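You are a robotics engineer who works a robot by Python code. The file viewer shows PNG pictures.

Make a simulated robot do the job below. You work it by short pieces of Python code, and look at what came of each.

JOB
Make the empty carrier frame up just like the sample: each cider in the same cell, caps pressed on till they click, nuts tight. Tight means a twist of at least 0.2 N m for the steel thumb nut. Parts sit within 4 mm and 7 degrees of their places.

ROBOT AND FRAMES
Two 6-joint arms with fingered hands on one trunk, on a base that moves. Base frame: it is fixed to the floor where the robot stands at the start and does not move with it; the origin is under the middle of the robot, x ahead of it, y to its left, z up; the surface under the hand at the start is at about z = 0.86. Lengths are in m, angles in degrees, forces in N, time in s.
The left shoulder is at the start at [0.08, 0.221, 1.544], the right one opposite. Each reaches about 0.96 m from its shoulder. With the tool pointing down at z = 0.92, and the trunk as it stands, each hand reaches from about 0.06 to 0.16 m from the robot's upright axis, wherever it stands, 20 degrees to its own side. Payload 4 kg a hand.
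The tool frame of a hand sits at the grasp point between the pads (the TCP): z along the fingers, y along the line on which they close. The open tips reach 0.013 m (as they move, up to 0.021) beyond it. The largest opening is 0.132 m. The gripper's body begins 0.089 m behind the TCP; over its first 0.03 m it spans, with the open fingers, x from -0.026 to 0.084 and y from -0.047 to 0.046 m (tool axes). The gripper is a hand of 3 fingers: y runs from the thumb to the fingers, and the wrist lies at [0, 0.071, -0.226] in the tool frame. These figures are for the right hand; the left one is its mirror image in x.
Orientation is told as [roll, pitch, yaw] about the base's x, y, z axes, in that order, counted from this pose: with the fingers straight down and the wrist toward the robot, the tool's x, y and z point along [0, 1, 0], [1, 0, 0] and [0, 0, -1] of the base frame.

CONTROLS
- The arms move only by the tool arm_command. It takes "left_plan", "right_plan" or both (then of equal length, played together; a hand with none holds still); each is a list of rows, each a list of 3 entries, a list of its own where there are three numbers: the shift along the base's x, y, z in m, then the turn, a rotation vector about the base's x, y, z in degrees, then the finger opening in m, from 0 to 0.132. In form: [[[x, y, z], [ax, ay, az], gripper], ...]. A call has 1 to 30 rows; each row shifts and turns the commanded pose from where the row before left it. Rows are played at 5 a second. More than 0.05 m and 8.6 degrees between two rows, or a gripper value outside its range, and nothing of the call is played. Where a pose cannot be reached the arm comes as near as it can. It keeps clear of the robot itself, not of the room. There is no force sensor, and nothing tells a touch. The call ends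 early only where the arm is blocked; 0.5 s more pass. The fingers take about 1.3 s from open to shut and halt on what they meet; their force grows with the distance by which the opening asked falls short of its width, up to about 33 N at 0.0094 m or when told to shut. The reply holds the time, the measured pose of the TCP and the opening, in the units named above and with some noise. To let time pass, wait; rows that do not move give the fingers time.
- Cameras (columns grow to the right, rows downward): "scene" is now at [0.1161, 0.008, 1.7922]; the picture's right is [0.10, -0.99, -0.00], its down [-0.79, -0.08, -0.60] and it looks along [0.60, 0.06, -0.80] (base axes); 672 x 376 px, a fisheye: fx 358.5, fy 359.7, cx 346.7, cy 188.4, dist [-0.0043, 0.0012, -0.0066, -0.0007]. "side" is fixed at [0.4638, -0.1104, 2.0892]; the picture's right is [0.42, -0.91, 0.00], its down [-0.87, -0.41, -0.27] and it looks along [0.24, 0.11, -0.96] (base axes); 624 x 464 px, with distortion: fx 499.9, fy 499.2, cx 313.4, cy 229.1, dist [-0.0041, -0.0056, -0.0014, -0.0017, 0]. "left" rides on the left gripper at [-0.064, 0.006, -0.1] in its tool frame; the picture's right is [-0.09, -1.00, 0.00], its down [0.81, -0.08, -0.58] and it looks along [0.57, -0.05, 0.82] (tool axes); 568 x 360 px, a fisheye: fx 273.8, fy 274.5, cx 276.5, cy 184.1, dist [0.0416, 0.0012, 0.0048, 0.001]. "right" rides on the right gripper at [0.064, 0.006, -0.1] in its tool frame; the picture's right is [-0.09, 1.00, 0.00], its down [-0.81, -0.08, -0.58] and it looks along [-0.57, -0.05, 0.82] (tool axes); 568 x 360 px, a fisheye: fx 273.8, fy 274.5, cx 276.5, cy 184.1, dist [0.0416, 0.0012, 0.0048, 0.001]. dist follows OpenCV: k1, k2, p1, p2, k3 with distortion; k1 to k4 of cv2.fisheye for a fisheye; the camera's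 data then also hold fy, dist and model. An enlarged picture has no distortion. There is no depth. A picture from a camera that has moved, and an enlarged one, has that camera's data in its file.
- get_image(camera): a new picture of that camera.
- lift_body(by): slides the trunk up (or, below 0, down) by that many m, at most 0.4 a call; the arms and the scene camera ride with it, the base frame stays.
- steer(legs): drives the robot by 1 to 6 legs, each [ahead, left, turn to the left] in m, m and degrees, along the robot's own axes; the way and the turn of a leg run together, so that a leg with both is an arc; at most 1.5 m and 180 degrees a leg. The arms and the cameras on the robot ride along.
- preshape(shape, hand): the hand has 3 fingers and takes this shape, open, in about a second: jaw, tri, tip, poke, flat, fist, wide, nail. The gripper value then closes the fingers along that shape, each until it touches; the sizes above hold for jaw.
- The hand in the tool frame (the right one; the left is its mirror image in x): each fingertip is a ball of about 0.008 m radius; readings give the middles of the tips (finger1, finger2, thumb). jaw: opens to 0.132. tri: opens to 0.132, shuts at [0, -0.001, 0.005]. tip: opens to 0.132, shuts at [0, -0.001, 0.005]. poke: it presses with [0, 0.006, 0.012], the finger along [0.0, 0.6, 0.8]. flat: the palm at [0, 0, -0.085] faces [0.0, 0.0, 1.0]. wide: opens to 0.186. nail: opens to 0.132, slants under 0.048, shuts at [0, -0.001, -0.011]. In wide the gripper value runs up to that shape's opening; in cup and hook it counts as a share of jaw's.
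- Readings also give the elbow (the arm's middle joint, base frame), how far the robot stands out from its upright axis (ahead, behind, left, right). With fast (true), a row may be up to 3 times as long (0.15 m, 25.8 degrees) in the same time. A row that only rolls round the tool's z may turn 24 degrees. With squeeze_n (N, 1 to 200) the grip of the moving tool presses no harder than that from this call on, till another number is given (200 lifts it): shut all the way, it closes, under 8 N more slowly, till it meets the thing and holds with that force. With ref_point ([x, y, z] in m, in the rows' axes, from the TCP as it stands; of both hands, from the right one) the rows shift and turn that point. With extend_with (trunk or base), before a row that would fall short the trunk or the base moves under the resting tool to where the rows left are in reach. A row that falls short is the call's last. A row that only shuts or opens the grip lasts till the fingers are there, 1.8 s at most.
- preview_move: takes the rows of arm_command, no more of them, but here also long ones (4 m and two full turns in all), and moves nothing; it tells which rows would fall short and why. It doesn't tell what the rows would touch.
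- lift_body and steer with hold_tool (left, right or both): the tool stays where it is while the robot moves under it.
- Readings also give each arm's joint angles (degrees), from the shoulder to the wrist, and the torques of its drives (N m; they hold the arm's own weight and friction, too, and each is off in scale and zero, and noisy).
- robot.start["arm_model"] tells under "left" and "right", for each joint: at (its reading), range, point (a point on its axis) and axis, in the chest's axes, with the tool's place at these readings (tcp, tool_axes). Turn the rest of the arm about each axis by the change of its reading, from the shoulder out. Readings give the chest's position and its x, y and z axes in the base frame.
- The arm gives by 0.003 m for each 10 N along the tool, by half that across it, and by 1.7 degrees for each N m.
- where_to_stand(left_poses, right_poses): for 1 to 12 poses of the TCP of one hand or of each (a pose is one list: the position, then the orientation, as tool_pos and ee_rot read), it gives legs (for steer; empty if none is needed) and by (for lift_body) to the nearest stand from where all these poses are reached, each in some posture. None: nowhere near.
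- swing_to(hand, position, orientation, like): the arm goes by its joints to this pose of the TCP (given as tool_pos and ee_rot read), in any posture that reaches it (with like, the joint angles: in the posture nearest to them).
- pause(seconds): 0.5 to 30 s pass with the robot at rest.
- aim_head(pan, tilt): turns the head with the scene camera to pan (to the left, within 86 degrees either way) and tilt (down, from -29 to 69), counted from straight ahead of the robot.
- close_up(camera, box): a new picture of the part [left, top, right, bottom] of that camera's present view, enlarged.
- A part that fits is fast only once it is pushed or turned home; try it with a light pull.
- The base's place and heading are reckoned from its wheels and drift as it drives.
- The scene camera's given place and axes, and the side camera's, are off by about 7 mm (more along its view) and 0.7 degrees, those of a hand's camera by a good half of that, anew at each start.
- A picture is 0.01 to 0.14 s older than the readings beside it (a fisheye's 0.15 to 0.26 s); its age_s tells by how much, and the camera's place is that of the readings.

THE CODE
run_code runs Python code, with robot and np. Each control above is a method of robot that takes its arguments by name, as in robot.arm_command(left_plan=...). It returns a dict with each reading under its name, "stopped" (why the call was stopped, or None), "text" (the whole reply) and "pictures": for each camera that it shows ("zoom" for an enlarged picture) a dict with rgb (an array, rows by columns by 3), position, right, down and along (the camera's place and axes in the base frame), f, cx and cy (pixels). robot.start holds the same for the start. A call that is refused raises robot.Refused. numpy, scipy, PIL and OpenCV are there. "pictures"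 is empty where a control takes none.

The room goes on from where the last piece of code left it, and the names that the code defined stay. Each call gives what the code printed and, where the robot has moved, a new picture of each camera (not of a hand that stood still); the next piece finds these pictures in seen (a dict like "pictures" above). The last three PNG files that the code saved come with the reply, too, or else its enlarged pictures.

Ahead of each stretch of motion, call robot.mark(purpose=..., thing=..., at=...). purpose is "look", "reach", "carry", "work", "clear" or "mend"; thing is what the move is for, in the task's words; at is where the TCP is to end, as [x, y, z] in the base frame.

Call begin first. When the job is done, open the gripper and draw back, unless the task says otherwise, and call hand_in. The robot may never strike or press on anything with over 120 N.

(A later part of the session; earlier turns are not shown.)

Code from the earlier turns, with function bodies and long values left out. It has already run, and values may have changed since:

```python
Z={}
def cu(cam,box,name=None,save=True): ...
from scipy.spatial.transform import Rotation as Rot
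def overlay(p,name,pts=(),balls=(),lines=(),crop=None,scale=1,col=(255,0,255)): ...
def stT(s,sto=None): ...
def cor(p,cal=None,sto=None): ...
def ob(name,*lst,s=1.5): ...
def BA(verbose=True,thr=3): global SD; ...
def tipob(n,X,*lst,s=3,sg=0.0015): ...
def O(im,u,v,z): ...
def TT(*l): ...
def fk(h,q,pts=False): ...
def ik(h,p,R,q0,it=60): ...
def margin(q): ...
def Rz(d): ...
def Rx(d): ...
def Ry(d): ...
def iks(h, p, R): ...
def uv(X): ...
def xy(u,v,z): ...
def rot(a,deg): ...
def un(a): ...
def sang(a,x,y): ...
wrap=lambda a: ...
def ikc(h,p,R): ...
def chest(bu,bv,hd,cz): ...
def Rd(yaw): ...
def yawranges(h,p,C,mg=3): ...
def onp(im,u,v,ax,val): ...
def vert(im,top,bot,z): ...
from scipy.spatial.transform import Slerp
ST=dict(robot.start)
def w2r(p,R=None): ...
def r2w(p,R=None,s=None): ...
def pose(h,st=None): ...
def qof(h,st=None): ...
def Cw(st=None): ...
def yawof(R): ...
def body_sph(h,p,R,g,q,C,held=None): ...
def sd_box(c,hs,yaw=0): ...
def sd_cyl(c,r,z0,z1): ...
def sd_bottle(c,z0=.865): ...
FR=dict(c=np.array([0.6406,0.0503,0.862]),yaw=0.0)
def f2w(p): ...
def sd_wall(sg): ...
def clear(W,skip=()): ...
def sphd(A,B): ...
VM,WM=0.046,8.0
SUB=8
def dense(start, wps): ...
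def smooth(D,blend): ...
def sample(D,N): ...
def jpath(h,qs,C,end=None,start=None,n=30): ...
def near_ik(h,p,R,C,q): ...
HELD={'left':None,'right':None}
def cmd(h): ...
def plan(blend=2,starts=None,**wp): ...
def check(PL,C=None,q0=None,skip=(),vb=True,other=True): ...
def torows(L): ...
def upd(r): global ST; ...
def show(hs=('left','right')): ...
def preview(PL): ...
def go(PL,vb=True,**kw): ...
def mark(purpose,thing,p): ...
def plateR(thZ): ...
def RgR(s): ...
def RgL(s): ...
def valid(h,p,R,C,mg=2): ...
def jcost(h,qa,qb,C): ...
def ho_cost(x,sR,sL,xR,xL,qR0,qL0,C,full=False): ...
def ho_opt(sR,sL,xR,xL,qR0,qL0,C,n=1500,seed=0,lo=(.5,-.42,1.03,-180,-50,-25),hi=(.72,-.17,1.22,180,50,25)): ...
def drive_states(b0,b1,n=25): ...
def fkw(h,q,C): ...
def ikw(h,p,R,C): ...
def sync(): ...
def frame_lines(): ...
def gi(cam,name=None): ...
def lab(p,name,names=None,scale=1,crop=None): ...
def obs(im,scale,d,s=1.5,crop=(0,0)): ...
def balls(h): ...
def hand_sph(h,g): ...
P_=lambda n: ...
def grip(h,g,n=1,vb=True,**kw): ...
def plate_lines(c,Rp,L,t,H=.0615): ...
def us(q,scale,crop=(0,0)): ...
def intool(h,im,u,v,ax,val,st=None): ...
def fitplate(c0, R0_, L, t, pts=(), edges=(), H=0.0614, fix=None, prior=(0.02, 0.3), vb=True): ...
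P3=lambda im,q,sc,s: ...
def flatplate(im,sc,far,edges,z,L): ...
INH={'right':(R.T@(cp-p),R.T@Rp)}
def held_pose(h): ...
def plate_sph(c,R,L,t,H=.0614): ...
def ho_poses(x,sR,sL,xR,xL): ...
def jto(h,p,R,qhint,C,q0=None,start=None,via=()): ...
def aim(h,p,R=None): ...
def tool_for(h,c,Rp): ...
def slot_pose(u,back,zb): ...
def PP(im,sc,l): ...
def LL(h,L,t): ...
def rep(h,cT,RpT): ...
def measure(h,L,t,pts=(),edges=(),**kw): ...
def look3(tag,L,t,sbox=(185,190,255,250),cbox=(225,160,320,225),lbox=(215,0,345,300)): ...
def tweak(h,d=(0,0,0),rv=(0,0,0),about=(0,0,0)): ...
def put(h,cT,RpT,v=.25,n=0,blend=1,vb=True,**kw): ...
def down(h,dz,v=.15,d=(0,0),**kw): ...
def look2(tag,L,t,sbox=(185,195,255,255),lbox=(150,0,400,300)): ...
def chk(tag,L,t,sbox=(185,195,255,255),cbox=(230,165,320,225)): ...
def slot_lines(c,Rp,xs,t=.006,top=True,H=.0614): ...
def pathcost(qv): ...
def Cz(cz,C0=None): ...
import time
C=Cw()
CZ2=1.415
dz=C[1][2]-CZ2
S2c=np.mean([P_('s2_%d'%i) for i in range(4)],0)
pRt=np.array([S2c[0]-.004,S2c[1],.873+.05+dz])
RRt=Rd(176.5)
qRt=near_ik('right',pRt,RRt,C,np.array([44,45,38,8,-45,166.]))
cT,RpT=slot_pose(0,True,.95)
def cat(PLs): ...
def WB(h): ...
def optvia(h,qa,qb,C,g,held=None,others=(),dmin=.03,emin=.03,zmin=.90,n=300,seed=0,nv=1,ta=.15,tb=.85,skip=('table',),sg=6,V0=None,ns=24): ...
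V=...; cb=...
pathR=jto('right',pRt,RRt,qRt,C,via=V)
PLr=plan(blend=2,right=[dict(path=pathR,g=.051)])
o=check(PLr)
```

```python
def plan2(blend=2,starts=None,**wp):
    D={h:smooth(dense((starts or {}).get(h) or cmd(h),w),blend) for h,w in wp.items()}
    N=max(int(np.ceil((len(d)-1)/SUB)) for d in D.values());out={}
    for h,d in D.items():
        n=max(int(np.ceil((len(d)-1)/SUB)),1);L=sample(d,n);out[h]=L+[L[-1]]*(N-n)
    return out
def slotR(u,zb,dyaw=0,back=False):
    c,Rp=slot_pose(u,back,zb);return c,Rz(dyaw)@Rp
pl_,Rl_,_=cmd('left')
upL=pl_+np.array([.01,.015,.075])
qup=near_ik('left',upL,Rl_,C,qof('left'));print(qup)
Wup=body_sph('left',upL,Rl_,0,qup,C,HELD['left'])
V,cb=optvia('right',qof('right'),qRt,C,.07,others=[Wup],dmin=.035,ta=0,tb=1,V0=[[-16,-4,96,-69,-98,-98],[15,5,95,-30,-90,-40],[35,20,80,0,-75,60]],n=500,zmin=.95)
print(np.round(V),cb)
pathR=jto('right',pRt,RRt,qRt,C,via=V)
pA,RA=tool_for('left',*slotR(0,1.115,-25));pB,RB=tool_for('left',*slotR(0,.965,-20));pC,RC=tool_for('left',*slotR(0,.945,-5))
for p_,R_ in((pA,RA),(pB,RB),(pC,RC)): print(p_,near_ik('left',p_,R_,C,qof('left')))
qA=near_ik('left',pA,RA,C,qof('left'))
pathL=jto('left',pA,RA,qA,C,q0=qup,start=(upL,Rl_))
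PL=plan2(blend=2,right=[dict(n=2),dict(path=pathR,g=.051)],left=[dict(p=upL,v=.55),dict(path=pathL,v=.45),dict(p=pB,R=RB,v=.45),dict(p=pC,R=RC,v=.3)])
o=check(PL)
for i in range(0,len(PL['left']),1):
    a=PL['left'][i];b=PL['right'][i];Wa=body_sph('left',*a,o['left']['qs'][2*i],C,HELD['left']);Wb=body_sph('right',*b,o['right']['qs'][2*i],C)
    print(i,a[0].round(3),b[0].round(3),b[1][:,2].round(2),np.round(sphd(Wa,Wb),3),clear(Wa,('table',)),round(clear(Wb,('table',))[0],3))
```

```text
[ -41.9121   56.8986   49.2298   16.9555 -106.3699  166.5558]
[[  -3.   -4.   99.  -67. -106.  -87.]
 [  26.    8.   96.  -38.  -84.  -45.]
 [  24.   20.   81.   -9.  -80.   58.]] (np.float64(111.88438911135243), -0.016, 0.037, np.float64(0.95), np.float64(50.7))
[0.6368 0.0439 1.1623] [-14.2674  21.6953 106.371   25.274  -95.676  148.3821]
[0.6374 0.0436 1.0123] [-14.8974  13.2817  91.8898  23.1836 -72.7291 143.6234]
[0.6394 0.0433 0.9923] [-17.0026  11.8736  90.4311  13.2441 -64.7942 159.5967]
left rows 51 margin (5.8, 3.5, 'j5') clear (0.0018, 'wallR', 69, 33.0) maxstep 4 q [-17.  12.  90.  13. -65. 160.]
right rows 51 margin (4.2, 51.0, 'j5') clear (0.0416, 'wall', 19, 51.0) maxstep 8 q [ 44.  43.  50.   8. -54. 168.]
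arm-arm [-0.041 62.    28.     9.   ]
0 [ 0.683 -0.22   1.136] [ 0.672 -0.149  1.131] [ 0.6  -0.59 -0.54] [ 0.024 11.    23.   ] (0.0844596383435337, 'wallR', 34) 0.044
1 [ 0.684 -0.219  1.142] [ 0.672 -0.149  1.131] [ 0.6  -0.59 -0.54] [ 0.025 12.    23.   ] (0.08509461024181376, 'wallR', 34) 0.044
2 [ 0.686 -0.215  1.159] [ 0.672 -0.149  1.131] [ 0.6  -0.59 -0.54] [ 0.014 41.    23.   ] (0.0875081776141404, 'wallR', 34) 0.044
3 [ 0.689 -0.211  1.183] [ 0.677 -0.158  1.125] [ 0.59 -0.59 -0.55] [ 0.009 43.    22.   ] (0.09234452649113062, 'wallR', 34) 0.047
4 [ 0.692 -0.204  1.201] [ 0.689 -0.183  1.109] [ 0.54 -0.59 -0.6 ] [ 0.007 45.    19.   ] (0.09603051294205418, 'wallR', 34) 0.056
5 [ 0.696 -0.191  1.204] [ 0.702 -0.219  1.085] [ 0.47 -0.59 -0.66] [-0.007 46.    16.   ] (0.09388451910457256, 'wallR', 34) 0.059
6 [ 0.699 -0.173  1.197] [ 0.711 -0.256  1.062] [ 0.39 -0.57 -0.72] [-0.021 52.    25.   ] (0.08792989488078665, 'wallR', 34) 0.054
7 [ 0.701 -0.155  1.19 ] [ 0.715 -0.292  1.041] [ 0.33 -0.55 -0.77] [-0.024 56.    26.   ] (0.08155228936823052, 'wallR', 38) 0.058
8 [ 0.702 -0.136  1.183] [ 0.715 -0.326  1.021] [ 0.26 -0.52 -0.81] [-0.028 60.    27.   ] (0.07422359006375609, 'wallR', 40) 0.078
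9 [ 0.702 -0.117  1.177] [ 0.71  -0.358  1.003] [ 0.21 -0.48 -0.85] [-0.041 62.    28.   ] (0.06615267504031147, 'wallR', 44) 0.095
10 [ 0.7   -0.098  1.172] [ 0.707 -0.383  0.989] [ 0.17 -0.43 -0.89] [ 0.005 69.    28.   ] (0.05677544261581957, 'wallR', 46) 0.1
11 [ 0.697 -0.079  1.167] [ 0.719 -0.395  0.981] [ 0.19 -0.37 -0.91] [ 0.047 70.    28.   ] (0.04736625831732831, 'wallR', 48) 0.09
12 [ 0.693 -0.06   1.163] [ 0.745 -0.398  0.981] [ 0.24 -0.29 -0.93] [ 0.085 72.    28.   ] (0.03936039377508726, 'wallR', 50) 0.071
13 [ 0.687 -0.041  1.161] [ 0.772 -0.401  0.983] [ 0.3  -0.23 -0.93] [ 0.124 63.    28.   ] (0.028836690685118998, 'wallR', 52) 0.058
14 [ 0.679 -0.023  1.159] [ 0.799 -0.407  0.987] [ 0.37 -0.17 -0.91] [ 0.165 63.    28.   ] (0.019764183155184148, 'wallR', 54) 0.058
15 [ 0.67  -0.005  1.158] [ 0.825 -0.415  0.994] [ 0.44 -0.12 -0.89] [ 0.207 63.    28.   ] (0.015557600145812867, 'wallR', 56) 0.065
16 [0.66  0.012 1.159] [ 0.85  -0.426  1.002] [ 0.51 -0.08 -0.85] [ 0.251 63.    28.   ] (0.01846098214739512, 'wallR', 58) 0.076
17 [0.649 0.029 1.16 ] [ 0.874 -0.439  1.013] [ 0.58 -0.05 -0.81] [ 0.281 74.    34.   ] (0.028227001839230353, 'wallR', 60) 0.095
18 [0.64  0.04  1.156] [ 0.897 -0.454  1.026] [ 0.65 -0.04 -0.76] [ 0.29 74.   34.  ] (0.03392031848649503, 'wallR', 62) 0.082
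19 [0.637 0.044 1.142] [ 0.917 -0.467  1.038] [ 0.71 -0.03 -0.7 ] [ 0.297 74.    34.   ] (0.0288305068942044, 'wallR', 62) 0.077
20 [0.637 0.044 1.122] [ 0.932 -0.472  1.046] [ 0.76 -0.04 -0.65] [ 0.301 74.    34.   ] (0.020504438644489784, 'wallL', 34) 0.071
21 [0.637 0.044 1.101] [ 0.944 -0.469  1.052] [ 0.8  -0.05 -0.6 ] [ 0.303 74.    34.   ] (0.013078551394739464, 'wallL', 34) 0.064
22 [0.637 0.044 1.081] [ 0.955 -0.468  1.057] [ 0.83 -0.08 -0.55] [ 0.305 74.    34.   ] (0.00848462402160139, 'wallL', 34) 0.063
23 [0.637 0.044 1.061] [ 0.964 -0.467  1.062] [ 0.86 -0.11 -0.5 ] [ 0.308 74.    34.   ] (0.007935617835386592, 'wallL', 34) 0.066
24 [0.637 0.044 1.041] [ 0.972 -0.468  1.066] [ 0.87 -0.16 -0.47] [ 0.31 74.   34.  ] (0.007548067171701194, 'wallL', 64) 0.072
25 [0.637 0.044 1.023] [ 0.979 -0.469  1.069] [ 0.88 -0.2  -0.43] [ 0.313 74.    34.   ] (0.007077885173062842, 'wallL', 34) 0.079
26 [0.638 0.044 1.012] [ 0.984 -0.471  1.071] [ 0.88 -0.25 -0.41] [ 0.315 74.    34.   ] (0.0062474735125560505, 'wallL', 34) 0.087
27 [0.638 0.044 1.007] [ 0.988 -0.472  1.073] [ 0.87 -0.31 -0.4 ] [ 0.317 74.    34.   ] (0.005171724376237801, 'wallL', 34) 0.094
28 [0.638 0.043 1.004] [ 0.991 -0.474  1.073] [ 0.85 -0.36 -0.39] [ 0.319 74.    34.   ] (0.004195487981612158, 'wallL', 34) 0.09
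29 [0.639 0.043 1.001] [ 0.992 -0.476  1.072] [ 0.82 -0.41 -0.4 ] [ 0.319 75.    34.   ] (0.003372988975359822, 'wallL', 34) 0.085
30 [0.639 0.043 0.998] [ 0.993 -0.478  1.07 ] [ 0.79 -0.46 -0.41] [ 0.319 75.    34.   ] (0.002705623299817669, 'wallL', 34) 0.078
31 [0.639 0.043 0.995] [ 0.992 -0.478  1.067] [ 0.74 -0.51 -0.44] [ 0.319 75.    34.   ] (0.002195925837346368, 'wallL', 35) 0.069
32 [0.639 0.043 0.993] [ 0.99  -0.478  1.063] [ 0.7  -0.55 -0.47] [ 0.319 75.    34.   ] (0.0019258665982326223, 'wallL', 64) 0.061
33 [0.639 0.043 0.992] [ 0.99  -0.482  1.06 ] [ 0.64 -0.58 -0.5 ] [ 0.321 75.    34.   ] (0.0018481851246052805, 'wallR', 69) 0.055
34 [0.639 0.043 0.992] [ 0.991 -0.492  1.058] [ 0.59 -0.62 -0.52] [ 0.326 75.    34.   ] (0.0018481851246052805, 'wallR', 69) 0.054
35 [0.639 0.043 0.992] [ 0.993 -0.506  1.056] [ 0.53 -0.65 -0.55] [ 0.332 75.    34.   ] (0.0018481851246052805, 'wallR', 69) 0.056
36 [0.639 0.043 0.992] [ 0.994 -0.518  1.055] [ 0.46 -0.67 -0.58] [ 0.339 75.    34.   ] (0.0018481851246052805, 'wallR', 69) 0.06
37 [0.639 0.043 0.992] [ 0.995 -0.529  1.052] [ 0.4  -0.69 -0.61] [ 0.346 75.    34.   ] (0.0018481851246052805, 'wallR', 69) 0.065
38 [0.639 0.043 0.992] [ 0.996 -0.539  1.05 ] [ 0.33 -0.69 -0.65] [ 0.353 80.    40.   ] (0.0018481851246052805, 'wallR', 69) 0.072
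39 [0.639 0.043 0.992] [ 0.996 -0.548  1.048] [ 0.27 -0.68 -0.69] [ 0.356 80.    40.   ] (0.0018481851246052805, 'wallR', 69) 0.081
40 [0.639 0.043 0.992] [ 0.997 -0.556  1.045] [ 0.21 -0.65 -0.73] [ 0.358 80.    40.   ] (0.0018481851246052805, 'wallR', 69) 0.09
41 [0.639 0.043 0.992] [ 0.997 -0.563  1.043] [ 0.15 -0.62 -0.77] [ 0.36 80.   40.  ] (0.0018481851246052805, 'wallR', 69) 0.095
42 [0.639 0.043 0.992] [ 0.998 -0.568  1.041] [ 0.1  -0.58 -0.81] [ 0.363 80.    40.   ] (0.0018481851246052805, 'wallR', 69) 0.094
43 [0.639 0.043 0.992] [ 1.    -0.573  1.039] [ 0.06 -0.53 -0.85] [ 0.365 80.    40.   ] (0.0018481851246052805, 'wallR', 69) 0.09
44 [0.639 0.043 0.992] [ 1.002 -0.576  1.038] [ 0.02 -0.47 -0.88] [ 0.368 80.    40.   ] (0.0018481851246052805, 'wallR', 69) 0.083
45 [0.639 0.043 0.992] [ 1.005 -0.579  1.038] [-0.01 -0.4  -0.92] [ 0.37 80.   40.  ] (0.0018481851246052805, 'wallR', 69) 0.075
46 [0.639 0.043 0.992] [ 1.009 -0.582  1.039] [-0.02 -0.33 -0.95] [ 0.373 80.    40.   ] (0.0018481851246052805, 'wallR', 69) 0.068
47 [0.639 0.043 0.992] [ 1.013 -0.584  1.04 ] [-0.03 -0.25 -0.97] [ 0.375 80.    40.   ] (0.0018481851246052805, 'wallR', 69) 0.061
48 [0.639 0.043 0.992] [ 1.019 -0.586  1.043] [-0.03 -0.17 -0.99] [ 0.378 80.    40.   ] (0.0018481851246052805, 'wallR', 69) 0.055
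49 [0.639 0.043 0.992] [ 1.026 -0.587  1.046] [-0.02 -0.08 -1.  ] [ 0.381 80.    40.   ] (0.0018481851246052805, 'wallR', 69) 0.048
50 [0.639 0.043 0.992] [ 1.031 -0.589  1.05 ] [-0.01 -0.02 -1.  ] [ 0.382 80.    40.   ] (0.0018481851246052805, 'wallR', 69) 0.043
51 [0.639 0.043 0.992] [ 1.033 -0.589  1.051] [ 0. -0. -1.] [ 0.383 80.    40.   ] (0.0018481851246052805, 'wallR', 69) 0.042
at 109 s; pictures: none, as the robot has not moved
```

```python
from scipy.interpolate import PchipInterpolator
def opt2(QL,QR,C,gL,gR,heldL=None,heldR=None,dmin=.025,emin=.025,zmin=.92,n=1500,seed=0,ns=22,sg=5,skip=('table',),t_free=(0,1),d0=None):
    rg=np.random.default_rng(seed);X={'left':np.array(QL,float),'right':np.array(QR,float)};ts=np.linspace(0,1,ns)
    G={'left':gL,'right':gR};H={'left':heldL,'right':heldR}
    def ev(h,Q):
        qs=PchipInterpolator(np.linspace(0,1,len(Q)),Q)(ts);Ws=[];st=[];last=None;em=9;zm=9
        for t,q in zip(ts,qs):
            p,R,_=fkw(h,q,C);W=body_sph(h,p,R,G[h],q,C,H[h]);Ws.append(W)
            if last is not None: st.append(np.hypot(np.linalg.norm(p-last[0])/VM,np.degrees(np.arccos(np.clip((np.trace(R@last[1].T)-1)/2,-1,1)))/WM))
            last=(p,R)
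        A=np.vstack(Ws[1:-1]);em=clear(A,skip)[0];zm=(A[:,2]-A[:,3]).min()
        mg=min(min(margin(q),q[2]-16) for q in Q[1:-1]);st=np.array(st)
        return Ws,st.sum()+.5*st.max()*len(st)+max(0,emin-em)*1000+max(0,zmin-zm)*1000+max(0,6-mg)*2,(round(em,3),round(zm,3),round(st.sum(),1))
    def tot(E):
        d=np.array([sphd(a,b)[0] for a,b in zip(E['left'][0],E['right'][0])]);lim=np.minimum(dmin,np.minimum(d[0]+ts*.1,d[-1]+(1-ts)*.1))
        pen=np.maximum(0,lim-d);return E['left'][1]+E['right'][1]+pen.max()*1000+pen.sum()*300,d
    E={h:ev(h,X[h]) for h in X};cb,db=tot(E)
    for k in range(n):
        h=('left','right')[k%2];Y=X[h].copy();i=rg.integers(1,len(Y)-1);dq=rg.normal(size=6)*sg*(1.05-k/n)*(rg.random(6)<.6)
        w=np.exp(-((np.arange(len(Y))-i)/rg.choice([.3,1,2]))**2);w[0]=w[-1]=0;Y+=np.outer(w,dq)
        E2=dict(E);E2[h]=ev(h,Y);c2,d2=tot(E2)
        if c2<cb: X[h],E,cb,db=Y,E2,c2,d2
    print('cost',round(cb,1),E['left'][2],E['right'][2],'d',(db*1000).round(0))
    return X
def q2plan(X,C,G,starts=None,ends=None,vm=1.):
    out={};S={};fine=np.linspace(0,1,241);sp=np.zeros(240)
    for h,Q in X.items():
        qs=PchipInterpolator(np.linspace(0,1,len(Q)),Q)(fine);L=[fkw(h,q,C)[:2] for q in qs]
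        df=lambda a,b:np.r_[a[0]-b[0],Rot.from_matrix(a[1]@b[1].T).as_rotvec()]
        e0=df((starts or {}).get(h) or cmd(h)[:2],L[0]);e1=df(ends[h],L[-1]) if ends and h in ends else e0*0
        L=[(p+(e:=e0+(e1-e0)*t)[:3],Rot.from_rotvec(e[3:]).as_matrix()@R) for t,(p,R) in zip(fine,L)];S[h]=L
        ps=np.array([a for a,b in L]);rs=Rot.from_matrix([b for a,b in L])
        sp=np.maximum(sp,np.maximum(np.linalg.norm(np.diff(ps,axis=0),axis=1)/VM,np.degrees((rs[1:]*rs[:-1].inv()).magnitude())/WM)/vm)
    cs=np.r_[0,np.cumsum(sp+1e-6)];n=int(np.ceil(cs[-1]*SUB));t=np.arange(n+1)/n*cs[-1]
    for h,L in S.items():
        ps=np.array([a for a,b in L]);Qq=Slerp(cs,Rot.from_matrix([b for a,b in L]))(np.minimum(t,cs[-1])).as_quat()
        for i in range(1,len(Qq)):
            if Qq[i]@Qq[i-1]<0: Qq[i]*=-1
        out[h]=np.c_[np.stack([np.interp(t,cs,ps[:,k]) for k in range(3)],1),Qq,np.linspace(*G[h],n+1)]
    return out
def finish(D,more={},blend=2):
    DD={}
    for h,d in D.items():
        if h in more:
            e=dense((d[-1,:3],Rot.from_quat(d[-1,3:7]).as_matrix(),d[-1,7]),more[h])
            if e[0,3:7]@d[-1,3:7]<0: e[:,3:7]*=-1
            d=np.vstack([d,e[1:]])
        DD[h]=smooth(d,blend)
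    N=max(int(np.ceil((len(d)-1)/SUB)) for d in DD.values())
    return {h:sample(np.vstack([d,np.repeat(d[-1:],N*SUB+1-len(d),0)]),N) for h,d in DD.items()}
qRa=np.array([18,3,97,-35,-90,-45.])
qL0=qof('left');qR0=qof('right')
QL=[qL0,qL0+[1,8,-3,0,-8,0],qL0+[2,12,-6,0,-12,0],qL0+[4,12,-3,0,-12,0],(qL0+qA)/2+[0,6,0,0,-6,0],qA]
QR=[qR0,qR0+[0,-2,-4,0,0,0],[-30,-2,88,-86,-98,-108],[-16,-6,92,-69,-98,-98],[0,-4,96,-52,-96,-75],qRa]
t0=time.time();X=opt2(QL,QR,C,0,.07,heldL=HELD['left'],n=1500);print(time.time()-t0)
print(X['left'].round(0),X['right'].round(0))
```

```text
cost 45.6 (0.025, np.float64(1.085), np.float64(9.3)) (0.039, np.float64(0.976), np.float64(18.8)) d [ 23.  26.  34.  37.  39.  37.  30.  32.  52.  53.  53.  62.  82. 109. 144. 159. 173. 193. 216. 244. 272. 284.]
87.22146606445312
[[ -43.   53.   44.   16.  -97.  165.]
 [ -37.   54.   49.   17. -100.  161.]
 [ -30.   55.   48.   17.  -94.  156.]
 [ -25.   51.   56.   20.  -93.  152.]
 [ -21.   35.   86.   23.  -99.  152.]
 [ -14.   22.  106.   25.  -96.  148.]] [[ -41.   11.   88.  -98. -102. -118.]
 [ -50.    4.   96.  -92. -106. -104.]
 [ -43.   -4.  104.  -87. -109.  -82.]
 [ -22.  -14.  123.  -69. -103.  -74.]
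 [   8.   -9.  115.  -45.  -86.  -67.]
 [  18.    3.   97.  -35.  -90.  -45.]]
at 109 s; pictures: none, as the robot has not moved
```

```python
D=q2plan(X,C,{'left':(0,0),'right':(.08,.07)},ends={'left':(pA,RA)},vm=.95)
sR_=(D['right'][-1,:3],Rot.from_quat(D['right'][-1,3:7]).as_matrix())
V,cb=optvia('right',qRa,qRt,C,.06,ta=0,tb=1,V0=[[35,20,80,0,-75,60]],n=120,zmin=.96,emin=.04);print(V,cb)
pathR=jto('right',pRt,RRt,qRt,C,q0=qRa,start=sR_,via=V)
pB,RB=tool_for('left',*slotR(0,.965,-22));pC,RC=tool_for('left',*slotR(0,.945,-12))
PL=finish(D,{'right':[dict(path=pathR,g=.051)],'left':[dict(p=pB,R=RB,v=.4),dict(p=pC,R=RC,v=.3)]})
o=check(PL)
for i in range(0,len(PL['left']),2):
    a=PL['left'][i];b=PL['right'][i];Wa=body_sph('left',*a,o['left']['qs'][2*i],C,HELD['left']);Wb=body_sph('right',*b,o['right']['qs'][2*i],C)
    print(i,a[0].round(3),round(yawof(a[1])),b[0].round(3),b[1][:,2].round(2),np.round(sphd(Wa,Wb),3),clear(Wa,('table',)),clear(Wb,('table',)))
preview(PL)
```

```text
[array([ 25.5564,  20.9781,  78.4105,  -5.201 , -90.2204,  67.0074])] (np.float64(39.1579371840461), 9, 0.04, np.float64(0.966), np.float64(31.7))
left rows 50 margin (6.9, 0.5, 'j5') clear (0.0035, 'wallL', 34, 31.5) maxstep 10 q [-16.  12.  90.  18. -67. 151.]
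right rows 50 margin (4.2, 50.0, 'j5') clear (0.0373, 'bR1', 15, 13.5) maxstep 9 q [ 44.  43.  50.   8. -54. 168.]
arm-arm [ 0.0201 13.     23.      1.5   ]
0 [ 0.683 -0.22   1.136] 139 [ 0.672 -0.149  1.131] [ 0.6  -0.59 -0.54] [ 0.024 11.    23.   ] (0.08445963834353365, 'wallR', 34) (0.044404490097205436, 'wallR', 10)
2 [ 0.697 -0.195  1.157] 140 [ 0.637 -0.138  1.116] [ 0.64 -0.49 -0.59] [ 0.027 14.    23.   ] (0.08164485592154441, 'wallR', 34) (0.049700383457680214, 'wallR', 12)
4 [ 0.723 -0.138  1.173] 143 [ 0.612 -0.149  1.09 ] [ 0.67 -0.34 -0.67] [ 0.032 56.    22.   ] (0.08681831213612946, 'wallR', 42) (0.06047717527421096, 'wallR', 13)
6 [ 0.744 -0.091  1.167] 146 [ 0.631 -0.186  1.078] [ 0.68 -0.26 -0.69] [ 0.049 74.    28.   ] (0.0865179137342417, 'wallR', 50) (0.07455108578461529, 'wallR', 11)
8 [ 0.751 -0.054  1.164] 147 [ 0.654 -0.245  1.083] [ 0.64 -0.18 -0.75] [ 0.053 74.    28.   ] (0.07976713349323543, 'wallR', 56) (0.11946670796943988, 'wallR', 11)
10 [ 0.749 -0.03   1.161] 148 [ 0.683 -0.294  1.082] [ 0.58 -0.08 -0.81] [ 0.101 74.    28.   ] (0.07011679470717028, 'wallR', 58) (0.12332609137338665, 'bR1', 15)
12 [ 0.722 -0.012  1.166] 150 [ 0.743 -0.332  1.052] [ 0.55  0.04 -0.83] [ 0.16 63.   28.  ] (0.04935581705983412, 'wallR', 58) (0.05871857083883127, 'bR1', 15)
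14 [0.684 0.005 1.168] 152 [ 0.792 -0.366  1.025] [ 0.56  0.12 -0.82] [ 0.204 63.    28.   ] (0.027360705291065057, 'wallR', 58) (0.03879390899525233, 'bR1', 14)
16 [0.655 0.026 1.165] 153 [ 0.83  -0.388  1.004] [ 0.59  0.11 -0.8 ] [ 0.258 63.    28.   ] (0.02815136959418507, 'wallR', 60) (0.04960556944734175, 'bR1', 4)
18 [0.638 0.043 1.152] 155 [ 0.864 -0.399  0.992] [ 0.63  0.06 -0.77] [ 0.284 74.    34.   ] (0.032699079174042155, 'wallR', 62) (0.06249243303757715, 'bR1', 3)
20 [0.637 0.044 1.117] 156 [ 0.891 -0.405  1.001] [ 0.72  0.01 -0.7 ] [ 0.287 74.    34.   ] (0.01954361356125691, 'wallL', 34) (0.06917722820583322, 'bR1', 29)
22 [0.637 0.044 1.08 ] 156 [ 0.913 -0.416  1.01 ] [ 0.77 -0.08 -0.63] [ 0.292 74.    34.   ] (0.009357598121043424, 'wallL', 34) (0.05227459055568397, 'bR1', 29)
24 [0.637 0.044 1.044] 157 [ 0.931 -0.43   1.018] [ 0.79 -0.19 -0.58] [ 0.298 74.    34.   ] (0.0085469649694817, 'wallL', 65) (0.044293191437371725, 'bY2', 7)
26 [0.637 0.044 1.013] 159 [ 0.942 -0.446  1.023] [ 0.77 -0.31 -0.56] [ 0.306 74.    34.   ] (0.007627492957567574, 'wallL', 34) (0.05594036756330712, 'bY2', 7)
28 [0.638 0.044 1.002] 163 [ 0.947 -0.462  1.025] [ 0.71 -0.43 -0.56] [ 0.314 74.    34.   ] (0.005333952281910533, 'wallL', 35) (0.07777824257915014, 'bY2', 7)
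30 [0.638 0.043 0.994] 167 [ 0.947 -0.476  1.025] [ 0.61 -0.53 -0.59] [ 0.319 75.    34.   ] (0.0037049792195121218, 'wallL', 34) (0.0782694558169266, 'bY2', 29)
32 [0.638 0.043 0.992] 168 [ 0.943 -0.487  1.023] [ 0.48 -0.61 -0.64] [ 0.325 75.    34.   ] (0.0034994945328567584, 'wallR', 63) (0.07311474628023637, 'bY2', 29)
34 [0.638 0.043 0.992] 168 [ 0.946 -0.504  1.023] [ 0.35 -0.65 -0.67] [ 0.336 75.    34.   ] (0.0034994945328567584, 'wallR', 63) (0.07610842377001506, 'bY2', 19)
36 [0.638 0.043 0.992] 168 [ 0.954 -0.525  1.025] [ 0.24 -0.67 -0.7 ] [ 0.35 75.   34.  ] (0.0034994945328567584, 'wallR', 63) (0.0737075205591281, 'bY2', 19)
38 [0.638 0.043 0.992] 168 [ 0.961 -0.543  1.025] [ 0.13 -0.64 -0.75] [ 0.356 80.    40.   ] (0.0034994945328567584, 'wallR', 63) (0.08049003186335817, 'bY2', 18)
40 [0.638 0.043 0.992] 168 [ 0.969 -0.556  1.026] [ 0.03 -0.58 -0.82] [ 0.361 80.    40.   ] (0.0034994945328567584, 'wallR', 63) (0.09512131062477172, 'bY2', 18)
42 [0.638 0.043 0.992] 168 [ 0.979 -0.566  1.027] [-0.04 -0.48 -0.88] [ 0.366 80.    40.   ] (0.0034994945328567584, 'wallR', 63) (0.10345836935673867, 'wall', 29)
44 [0.638 0.043 0.992] 168 [ 0.991 -0.574  1.031] [-0.07 -0.35 -0.94] [ 0.372 80.    40.   ] (0.0034994945328567584, 'wallR', 63) (0.08603764011910851, 'wall', 19)
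46 [0.638 0.043 0.992] 168 [ 1.008 -0.581  1.037] [-0.07 -0.2  -0.98] [ 0.377 80.    40.   ] (0.0034994945328567584, 'wallR', 63) (0.06554079503167064, 'wall', 19)
48 [0.638 0.043 0.992] 168 [ 1.027 -0.587  1.047] [-0.02 -0.04 -1.  ] [ 0.382 80.    40.   ] (0.0034994945328567584, 'wallR', 63) (0.04687037744259602, 'wall', 19)
50 [0.638 0.043 0.992] 168 [ 1.033 -0.589  1.051] [ 0. -0. -1.] [ 0.383 80.    40.   ] (0.0034994945328567584, 'wallR', 63) (0.04162985798146378, 'wall', 19)
every row is in reach
left fingertips at the last pose, as now bent (base frame): [[0.573, 0.273, 0.987], [0.576, 0.249, 0.988], [0.591, 0.263, 0.989]]
right fingertips at the last pose, as now bent (base frame): [[1.087, -0.119, 1.06], [1.078, -0.141, 1.061], [1.028, -0.11, 0.983]]
at 109 s; pictures: scene, side
```

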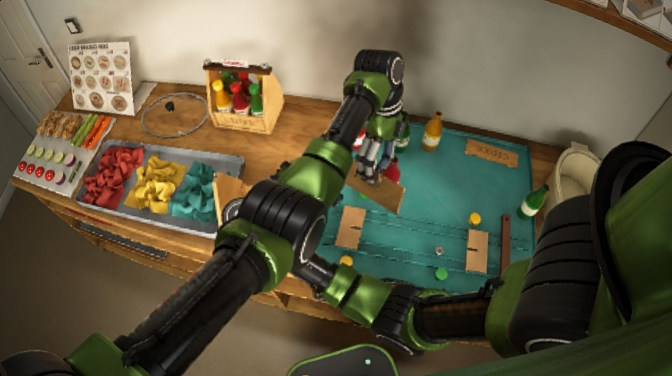

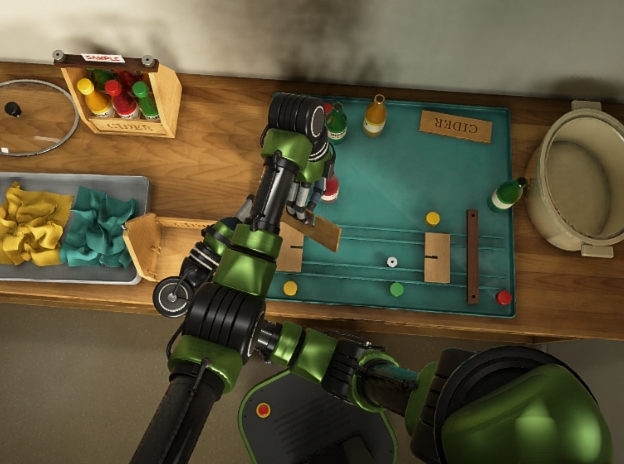

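```python
pC,RC=tool_for('left',*slotR(0,.945,-15))
PL=finish(D,{'right':[dict(path=pathR,g=.051)],'left':[dict(p=pB,R=RB,v=.4),dict(p=pC,R=RC,v=.3)]})
mark('carry','long divider',pC)
r=go(PL)
print(ST['left_fingertips'])
c,Rp=held_pose('left');print(c-FR['c'],np.degrees(Rot.from_matrix(Rp@slotR(0,.945)[1].T).as_rotvec()))
look2('H',.189,.006)
cu('scene',[215,155,335,245],'cH',False);overlay(cor(Z['cH']),'o3',lines=LL('left',.189,.006)+frame_lines(),scale=1.4,col=(0,255,255))
```

```text
left p [0.6379 0.0444 0.9925] yaw 164.8 z [-0.008  0.002 -1.   ] err mm [-0.2  1.   0.2] deg [ 0.1  0.2 -0. ] g 0.0001 q [-15.5  12.4  89.7  20.4 -67.8 147.7]
right p [ 1.0322 -0.588   1.0495] yaw 176.8 z [ 0.002  0.005 -1.   ] err mm [-0.6  1.3 -1.4] deg [ 0.3 -0.1  0.3] g 0.0505 q [ 44.3  42.7  51.1   8.4 -54.4 167.2]
[[-0.0128, 0.0076, 0.0061], [0.0121, 0.0083, 0.0055], [0.0002, -0.0104, 0.0034]]
[-0.0003  0.001   0.1134] [  0.027    0.1987 -15.0371]
at 121 s; pictures: scene, right, left, side, o1.png, o2.png, o3.png
```

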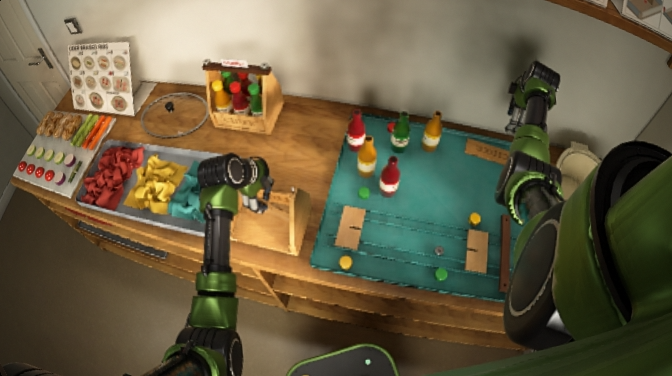

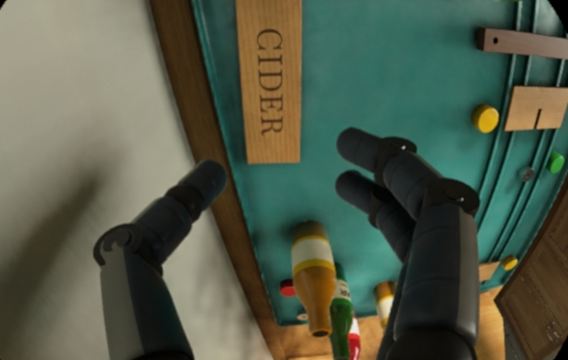

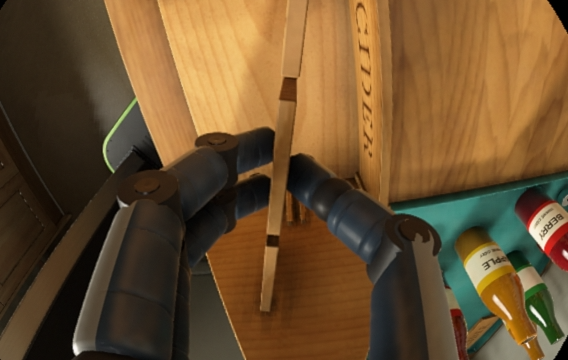

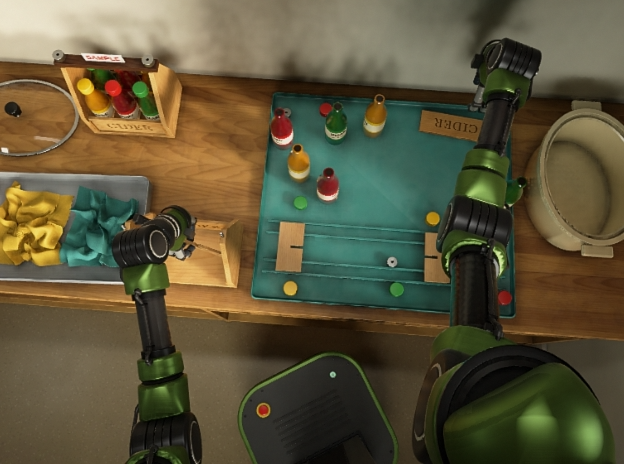

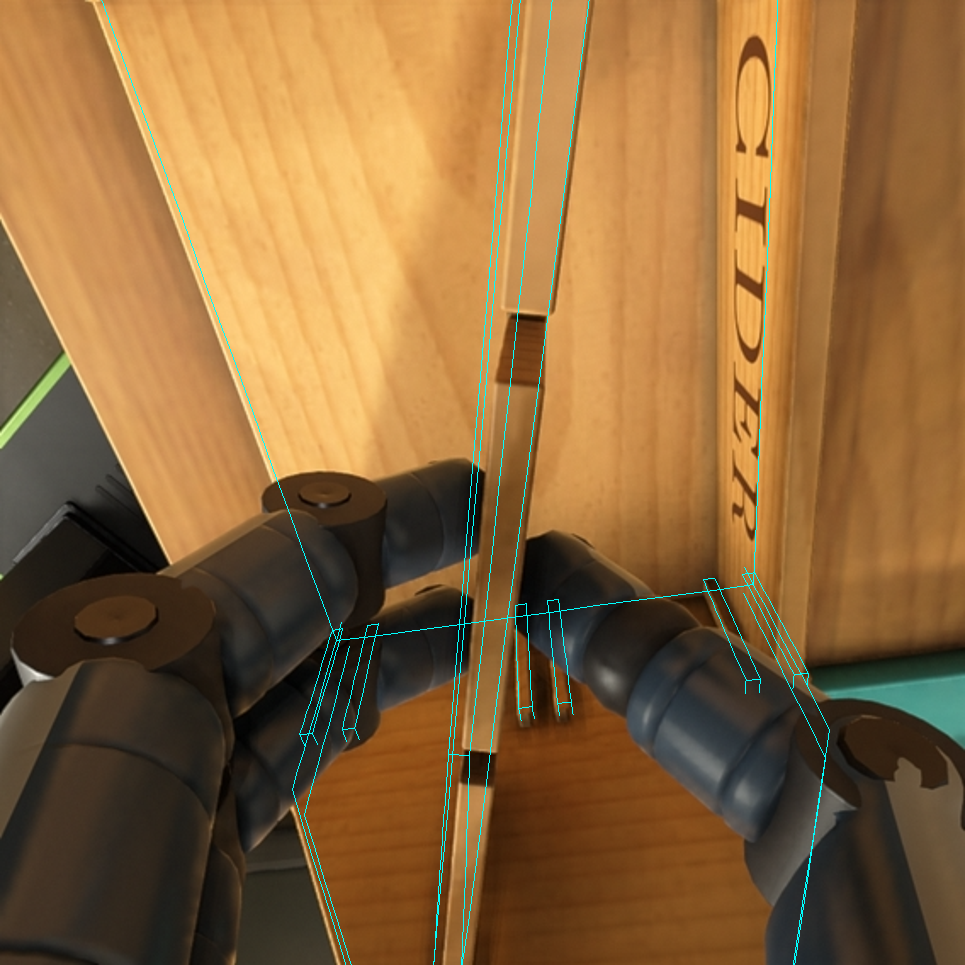

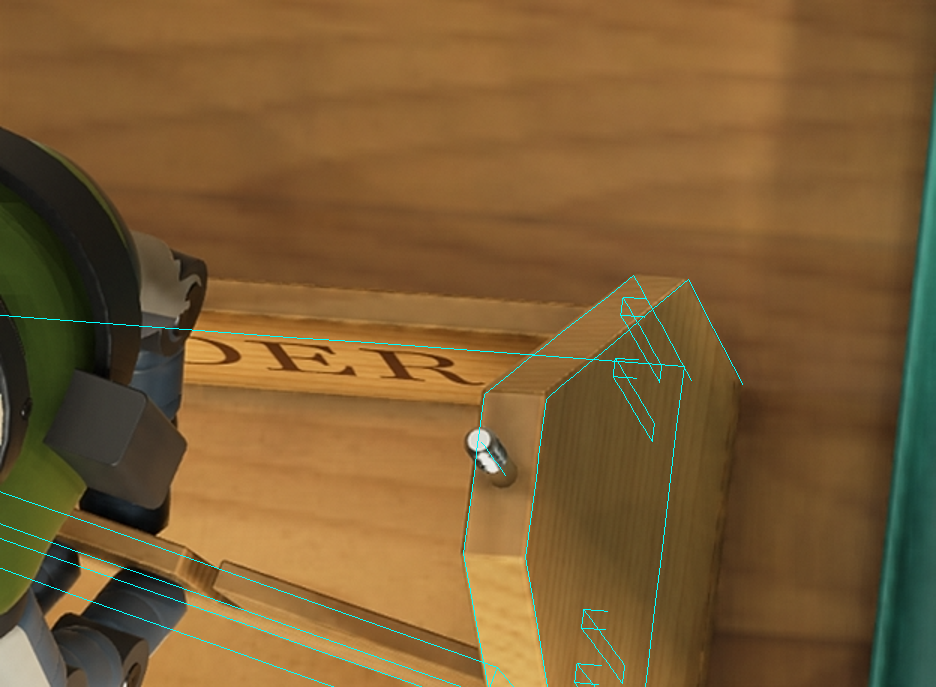

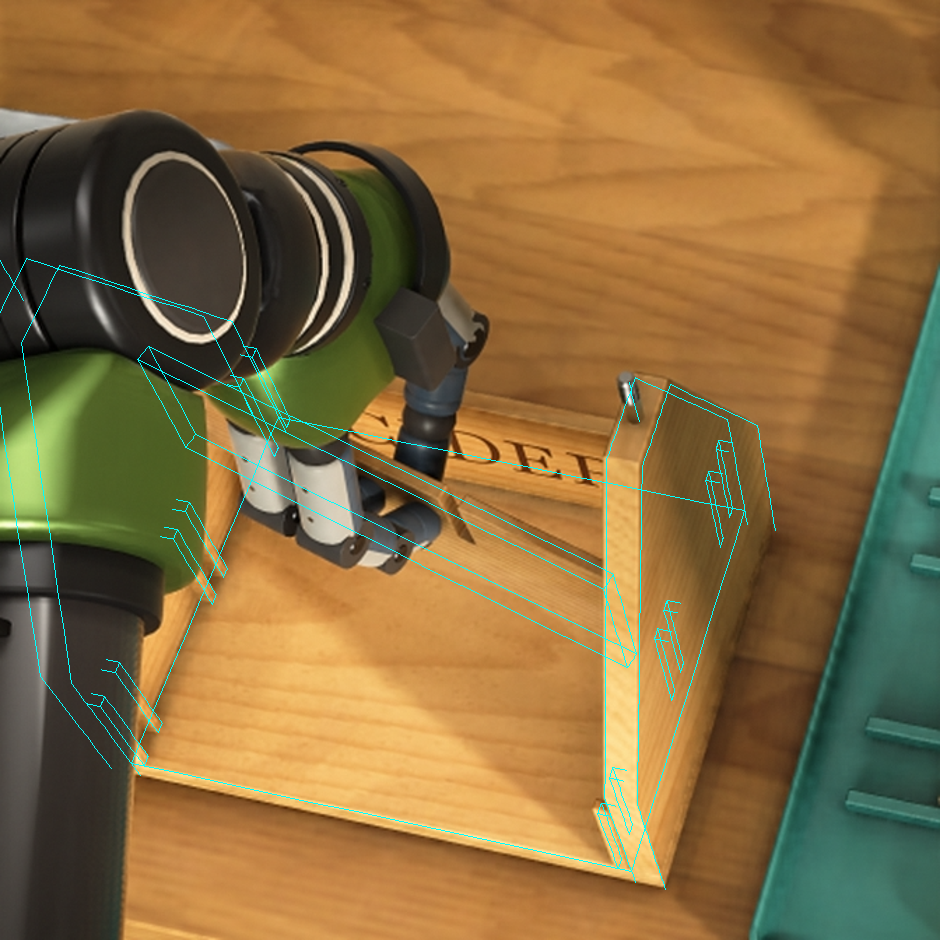

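```python
cu('left',[215,0,345,330],'lH',False);c,Rp=held_pose('left')
overlay(cor(Z['lH']),'o1',scale=1.7)
cu('side',[180,228,240,272],'sH2',False);overlay(cor(Z['sH2']),'o2',scale=1.6)
cu('scene',[255,185,305,235],'cH2',False);overlay(cor(Z['cH2']),'o3',scale=1.5)
```

```text
at 121 s; pictures: o1.png, o2.png, o3.png
```

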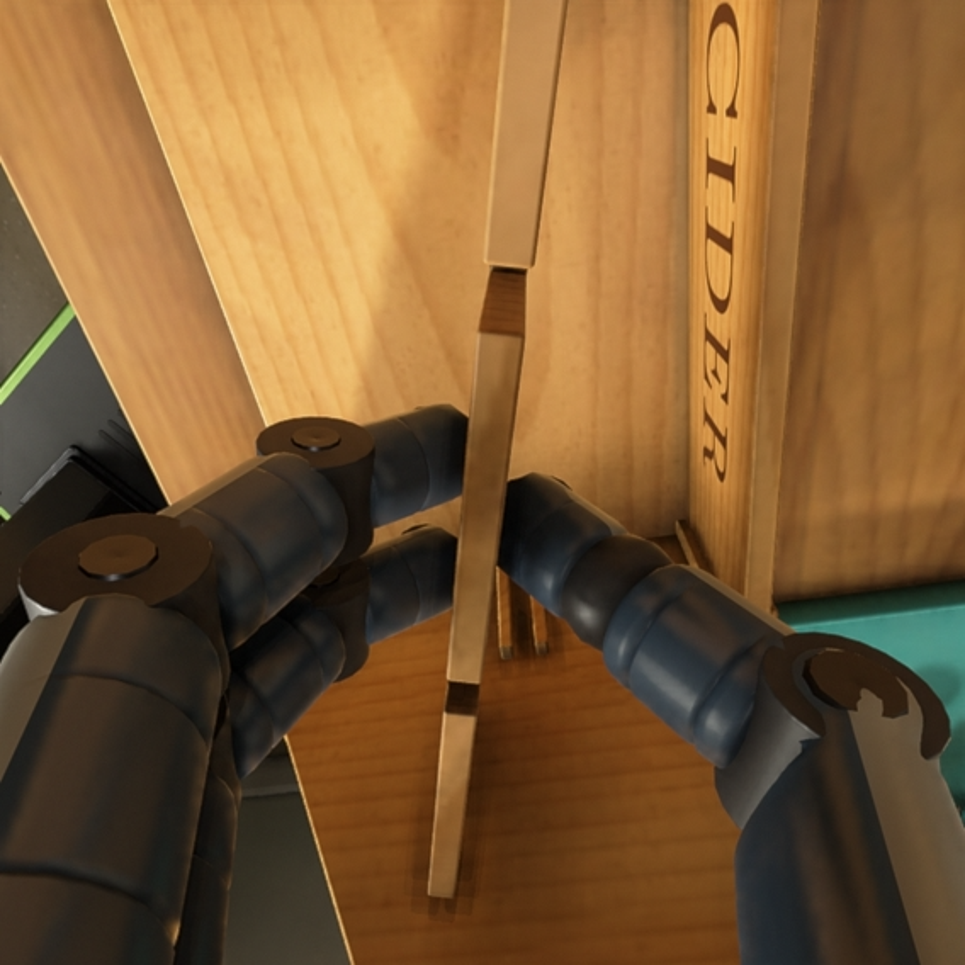

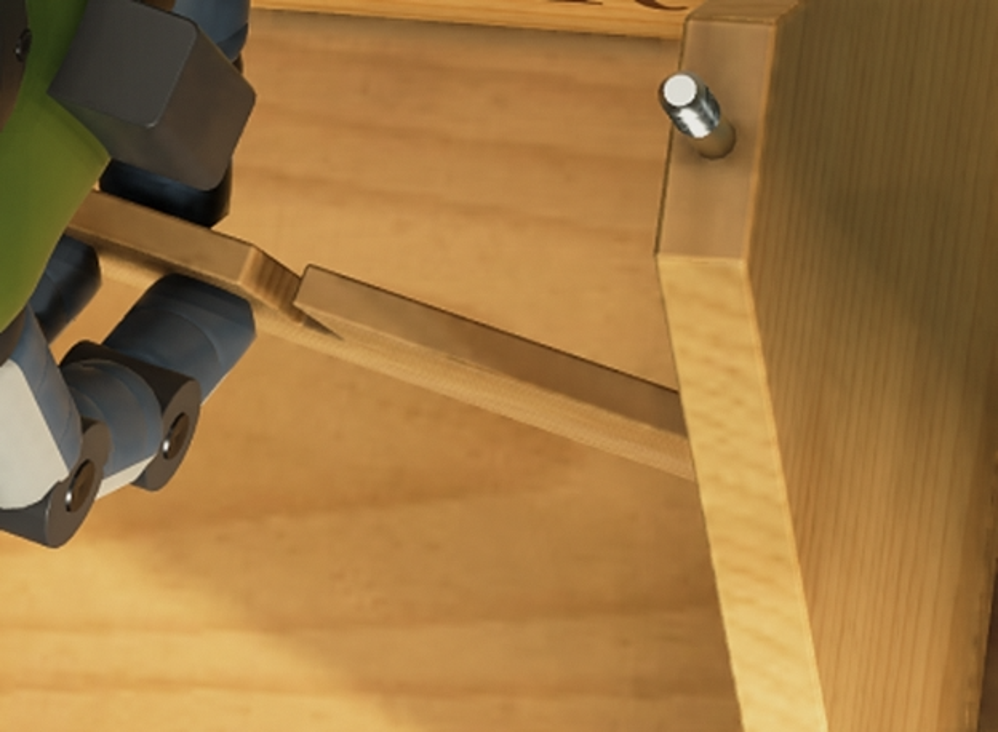

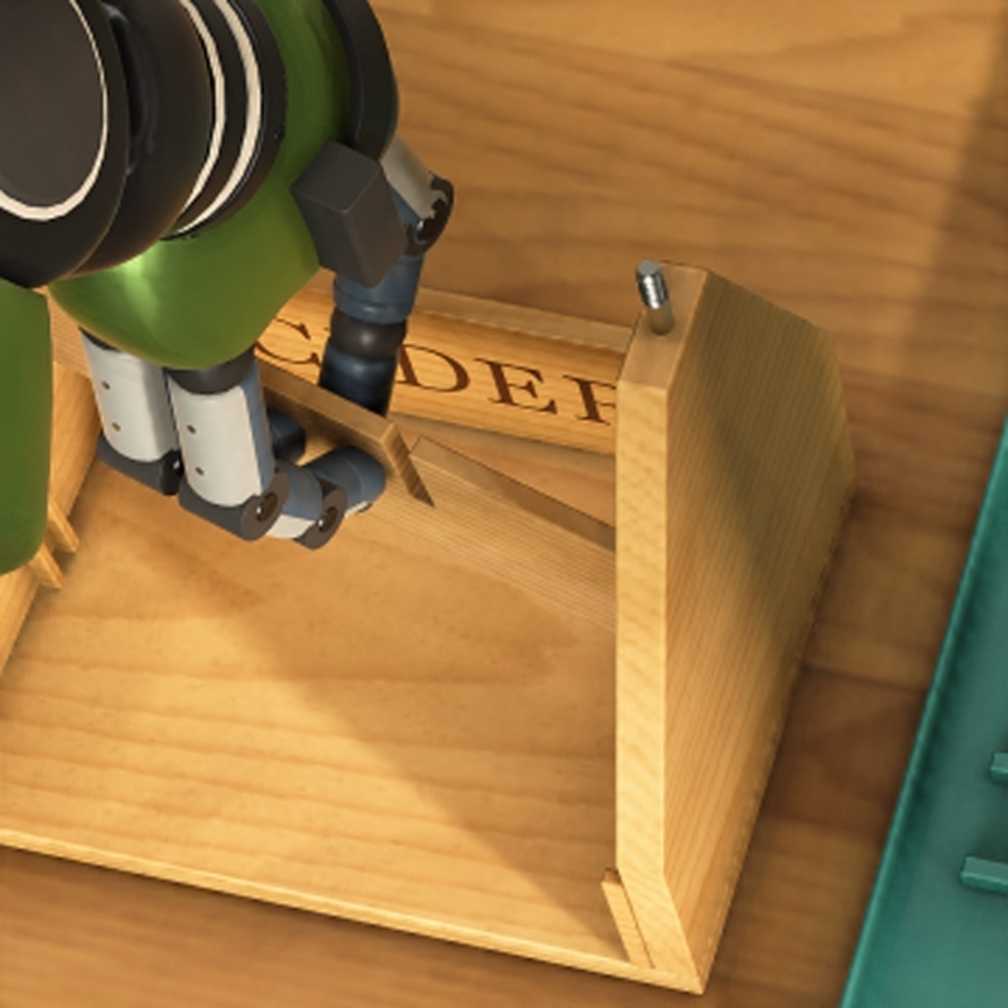

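```python
ptsL=PP('lH',1.7,[((428,895),(1,-1,1)),((453,897),(1,1,1)),((448,680),(.0292,-1,1)),((479,683),(.0292,1,1)),((444,712),(.0368,-1,1)),((476,715),(.0368,1,1)),((485,263),(-.0368,-1,1)),((535,267),(-.0368,1,1)),((478,332),(-.0292,-1,1)),((524,336),(-.0292,1,1))])
ptsS=PP('sH2',1.6,[((255,246),(.0292,1,1)),((241,285),(.0292,-1,1)),((308,265),(.0368,1,1)),((294,303),(.0368,-1,1))])
edS=PP('sH2',1.6,[((678,393),(None,1,1)),((688,438),(None,-1,1)),((694,482),(None,-1,-1))])
ptsC=PP('cH2',1.5,[((393,421),(.0292,1,1)),((382,440),(.0292,-1,1)),((419,436),(.0368,1,1)),((408,455),(.0368,-1,1))])
edC=PP('cH2',1.5,[((615,524),(None,1,1)),((615,553),(None,-1,1)),((615,632),(None,-1,-1))])
p,R=pose('left')
for nm,pp,ee in(('L',ptsL,[]),('LS',ptsL+ptsS,edS),('LSC',ptsL+ptsS+ptsC,edS+edC),('SC',ptsS+ptsC,edS+edC)):
    c,Rp=fitplate(*held_pose('left'),.189,.006,pts=pp,edges=ee,prior=(.005,.05))
    print(nm,R.T@(c-p),np.degrees(Rot.from_matrix(RgL(-1)@(R.T@Rp)).as_rotvec()).round(2),c-FR['c'])
# cleats seen from the left camera
for q in((506,657),(542,653)):
    print(onp('lH',*us(q,1.7),2,.928)-FR['c'])
print(onp('sH2',*us((680,90),1.6),2,1.0986)-FR['c'],onp('cH2',*us((648,269),1.5),2,1.0986)-FR['c'])
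```

```text
res mm [-0.   0.1 -0.3  0.  -0.1  0.2 -0.   0.3 -0.3 -0.  -0.3  0.3  0.   0.1 -0.1  0.1 -0.2  0.2 -0.1  0.2 -0.1 -0.2  0.  -0.   0.2  0.1 -0.   0.1 -0.3
  0.1] sd [1.04 0.53 0.59 2.   0.36 0.12]
L [-0.0074 -0.0011  0.0165] [ 0.86 -1.05  0.45] [0.001  0.0004 0.1135]
res mm [ 0.  -0.1  0.1 -0.2 -0.3  0.5 -0.   0.1 -0.1 -0.2 -0.4  0.5  0.  -0.1  0.1 -0.2 -0.3  0.4 -0.   0.2 -0.  -0.2 -0.1  0.   0.2 -0.  -0.   0.  -0.4
  0.1 -0.1  0.2  0.   0.2  0.6  0.2  0.   0.1  0.   0.3  0.6  0.2 -0.2  0.6  0.1] sd [0.18 0.2  0.28 0.3  0.24 0.1 ]
LS [-0.0075 -0.0029  0.0163] [ 3.98 -0.96  0.63] [0.0028 0.0001 0.1137]
res mm [-0.1 -0.2  0.3 -0.4 -0.3  0.8 -0.2  0.1 -0.  -0.5 -0.5  0.6 -0.2 -0.1  0.2 -0.4 -0.4  0.5  0.   0.2 -0.  -0.1 -0.1  0.   0.2 -0.  -0.   0.  -0.4
  0.1  0.3 -0.   0.1  0.6  0.4  0.2  0.4 -0.2  0.   0.6  0.3  0.2 -0.4  0.5 -0.   0.   1.   0.4 -0.5 -0.1 -0.3 -0.1  0.5  0.1 -0.5  0.3 -0.3  0.7
  0.4  0.4] sd [0.14 0.16 0.23 0.22 0.22 0.09]
LSC [-0.0079 -0.003   0.0156] [ 4.1  -0.75  0.74] [0.003  0.0004 0.1144]
res mm [ 0.1 -0.1 -0.   0.4  0.3  0.2  0.2 -0.2 -0.   0.4  0.3  0.2 -0.4 -0.1 -0.2  0.   0.4  0.2 -0.5 -0.6 -0.4 -0.1 -0.1 -0.1 -0.4  0.4 -0.1  0.1 -0.1
  0.1] sd [0.35 0.62 1.27 0.24 1.21 0.32]
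SC [-0.0068 -0.0027  0.0133] [ 3.92 -1.03  0.58] [ 0.0025 -0.0006  0.1167]
[-0.0072 -0.098   0.0655]
[ 0.0043 -0.0981  0.0655]
[ 0.0003 -0.1013  0.2361] [ 0.0012 -0.1006  0.2361]
at 121 s; pictures: none, as the robot has not moved
```

```python
INH['left']=(np.array([-.0076,-.0029,.016]),RgL(-1).T@Rot.from_rotvec(np.radians([4.0,-.9,.65])).as_matrix());HELD['left']=plate_sph(*INH['left'],.189,.006)
cT,RpT=slotR(-.0005,.9365);cT=cT+[0,.0003,0]
pT,Rt=tool_for('left',cT,RpT);print(near_ik('left',pT,Rt,Cw(),qof('left')))
mark('carry','long divider',pT)
put('left',cT,RpT,v=.35)
cu('left',[215,0,345,330],'lI',False);overlay(cor(Z['lI']),'o1',lines=LL('left',.189,.006)+frame_lines(),scale=1.7,col=(0,255,255))
cu('side',[180,222,240,266],'sI',False);overlay(cor(Z['sI']),'o2',lines=LL('left',.189,.006)+frame_lines(),scale=1.6,col=(0,255,255))
cu('scene',[225,180,305,240],'cI',False);overlay(cor(Z['cI']),'o3',lines=LL('left',.189,.006)+frame_lines(),scale=1.5,col=(0,255,255))
```

```text
[-18.4317  13.3931  87.3879   7.6872 -65.57   165.7881]
left p [0.6385 0.0427 0.9829] yaw 179.4 z [-0.071  0.02  -0.997] err mm [ 1.   0.3 -0.1] deg [0.3 0.3 0. ] g 0.0001 q [-18.6  13.2  87.6   7.4 -65.5 166. ]
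  part off target mm [ 1.2 -0.6 -0.3] deg [0.22 0.09 0.07]
at 122 s; pictures: scene, left, side, o1.png, o2.png, o3.png
```

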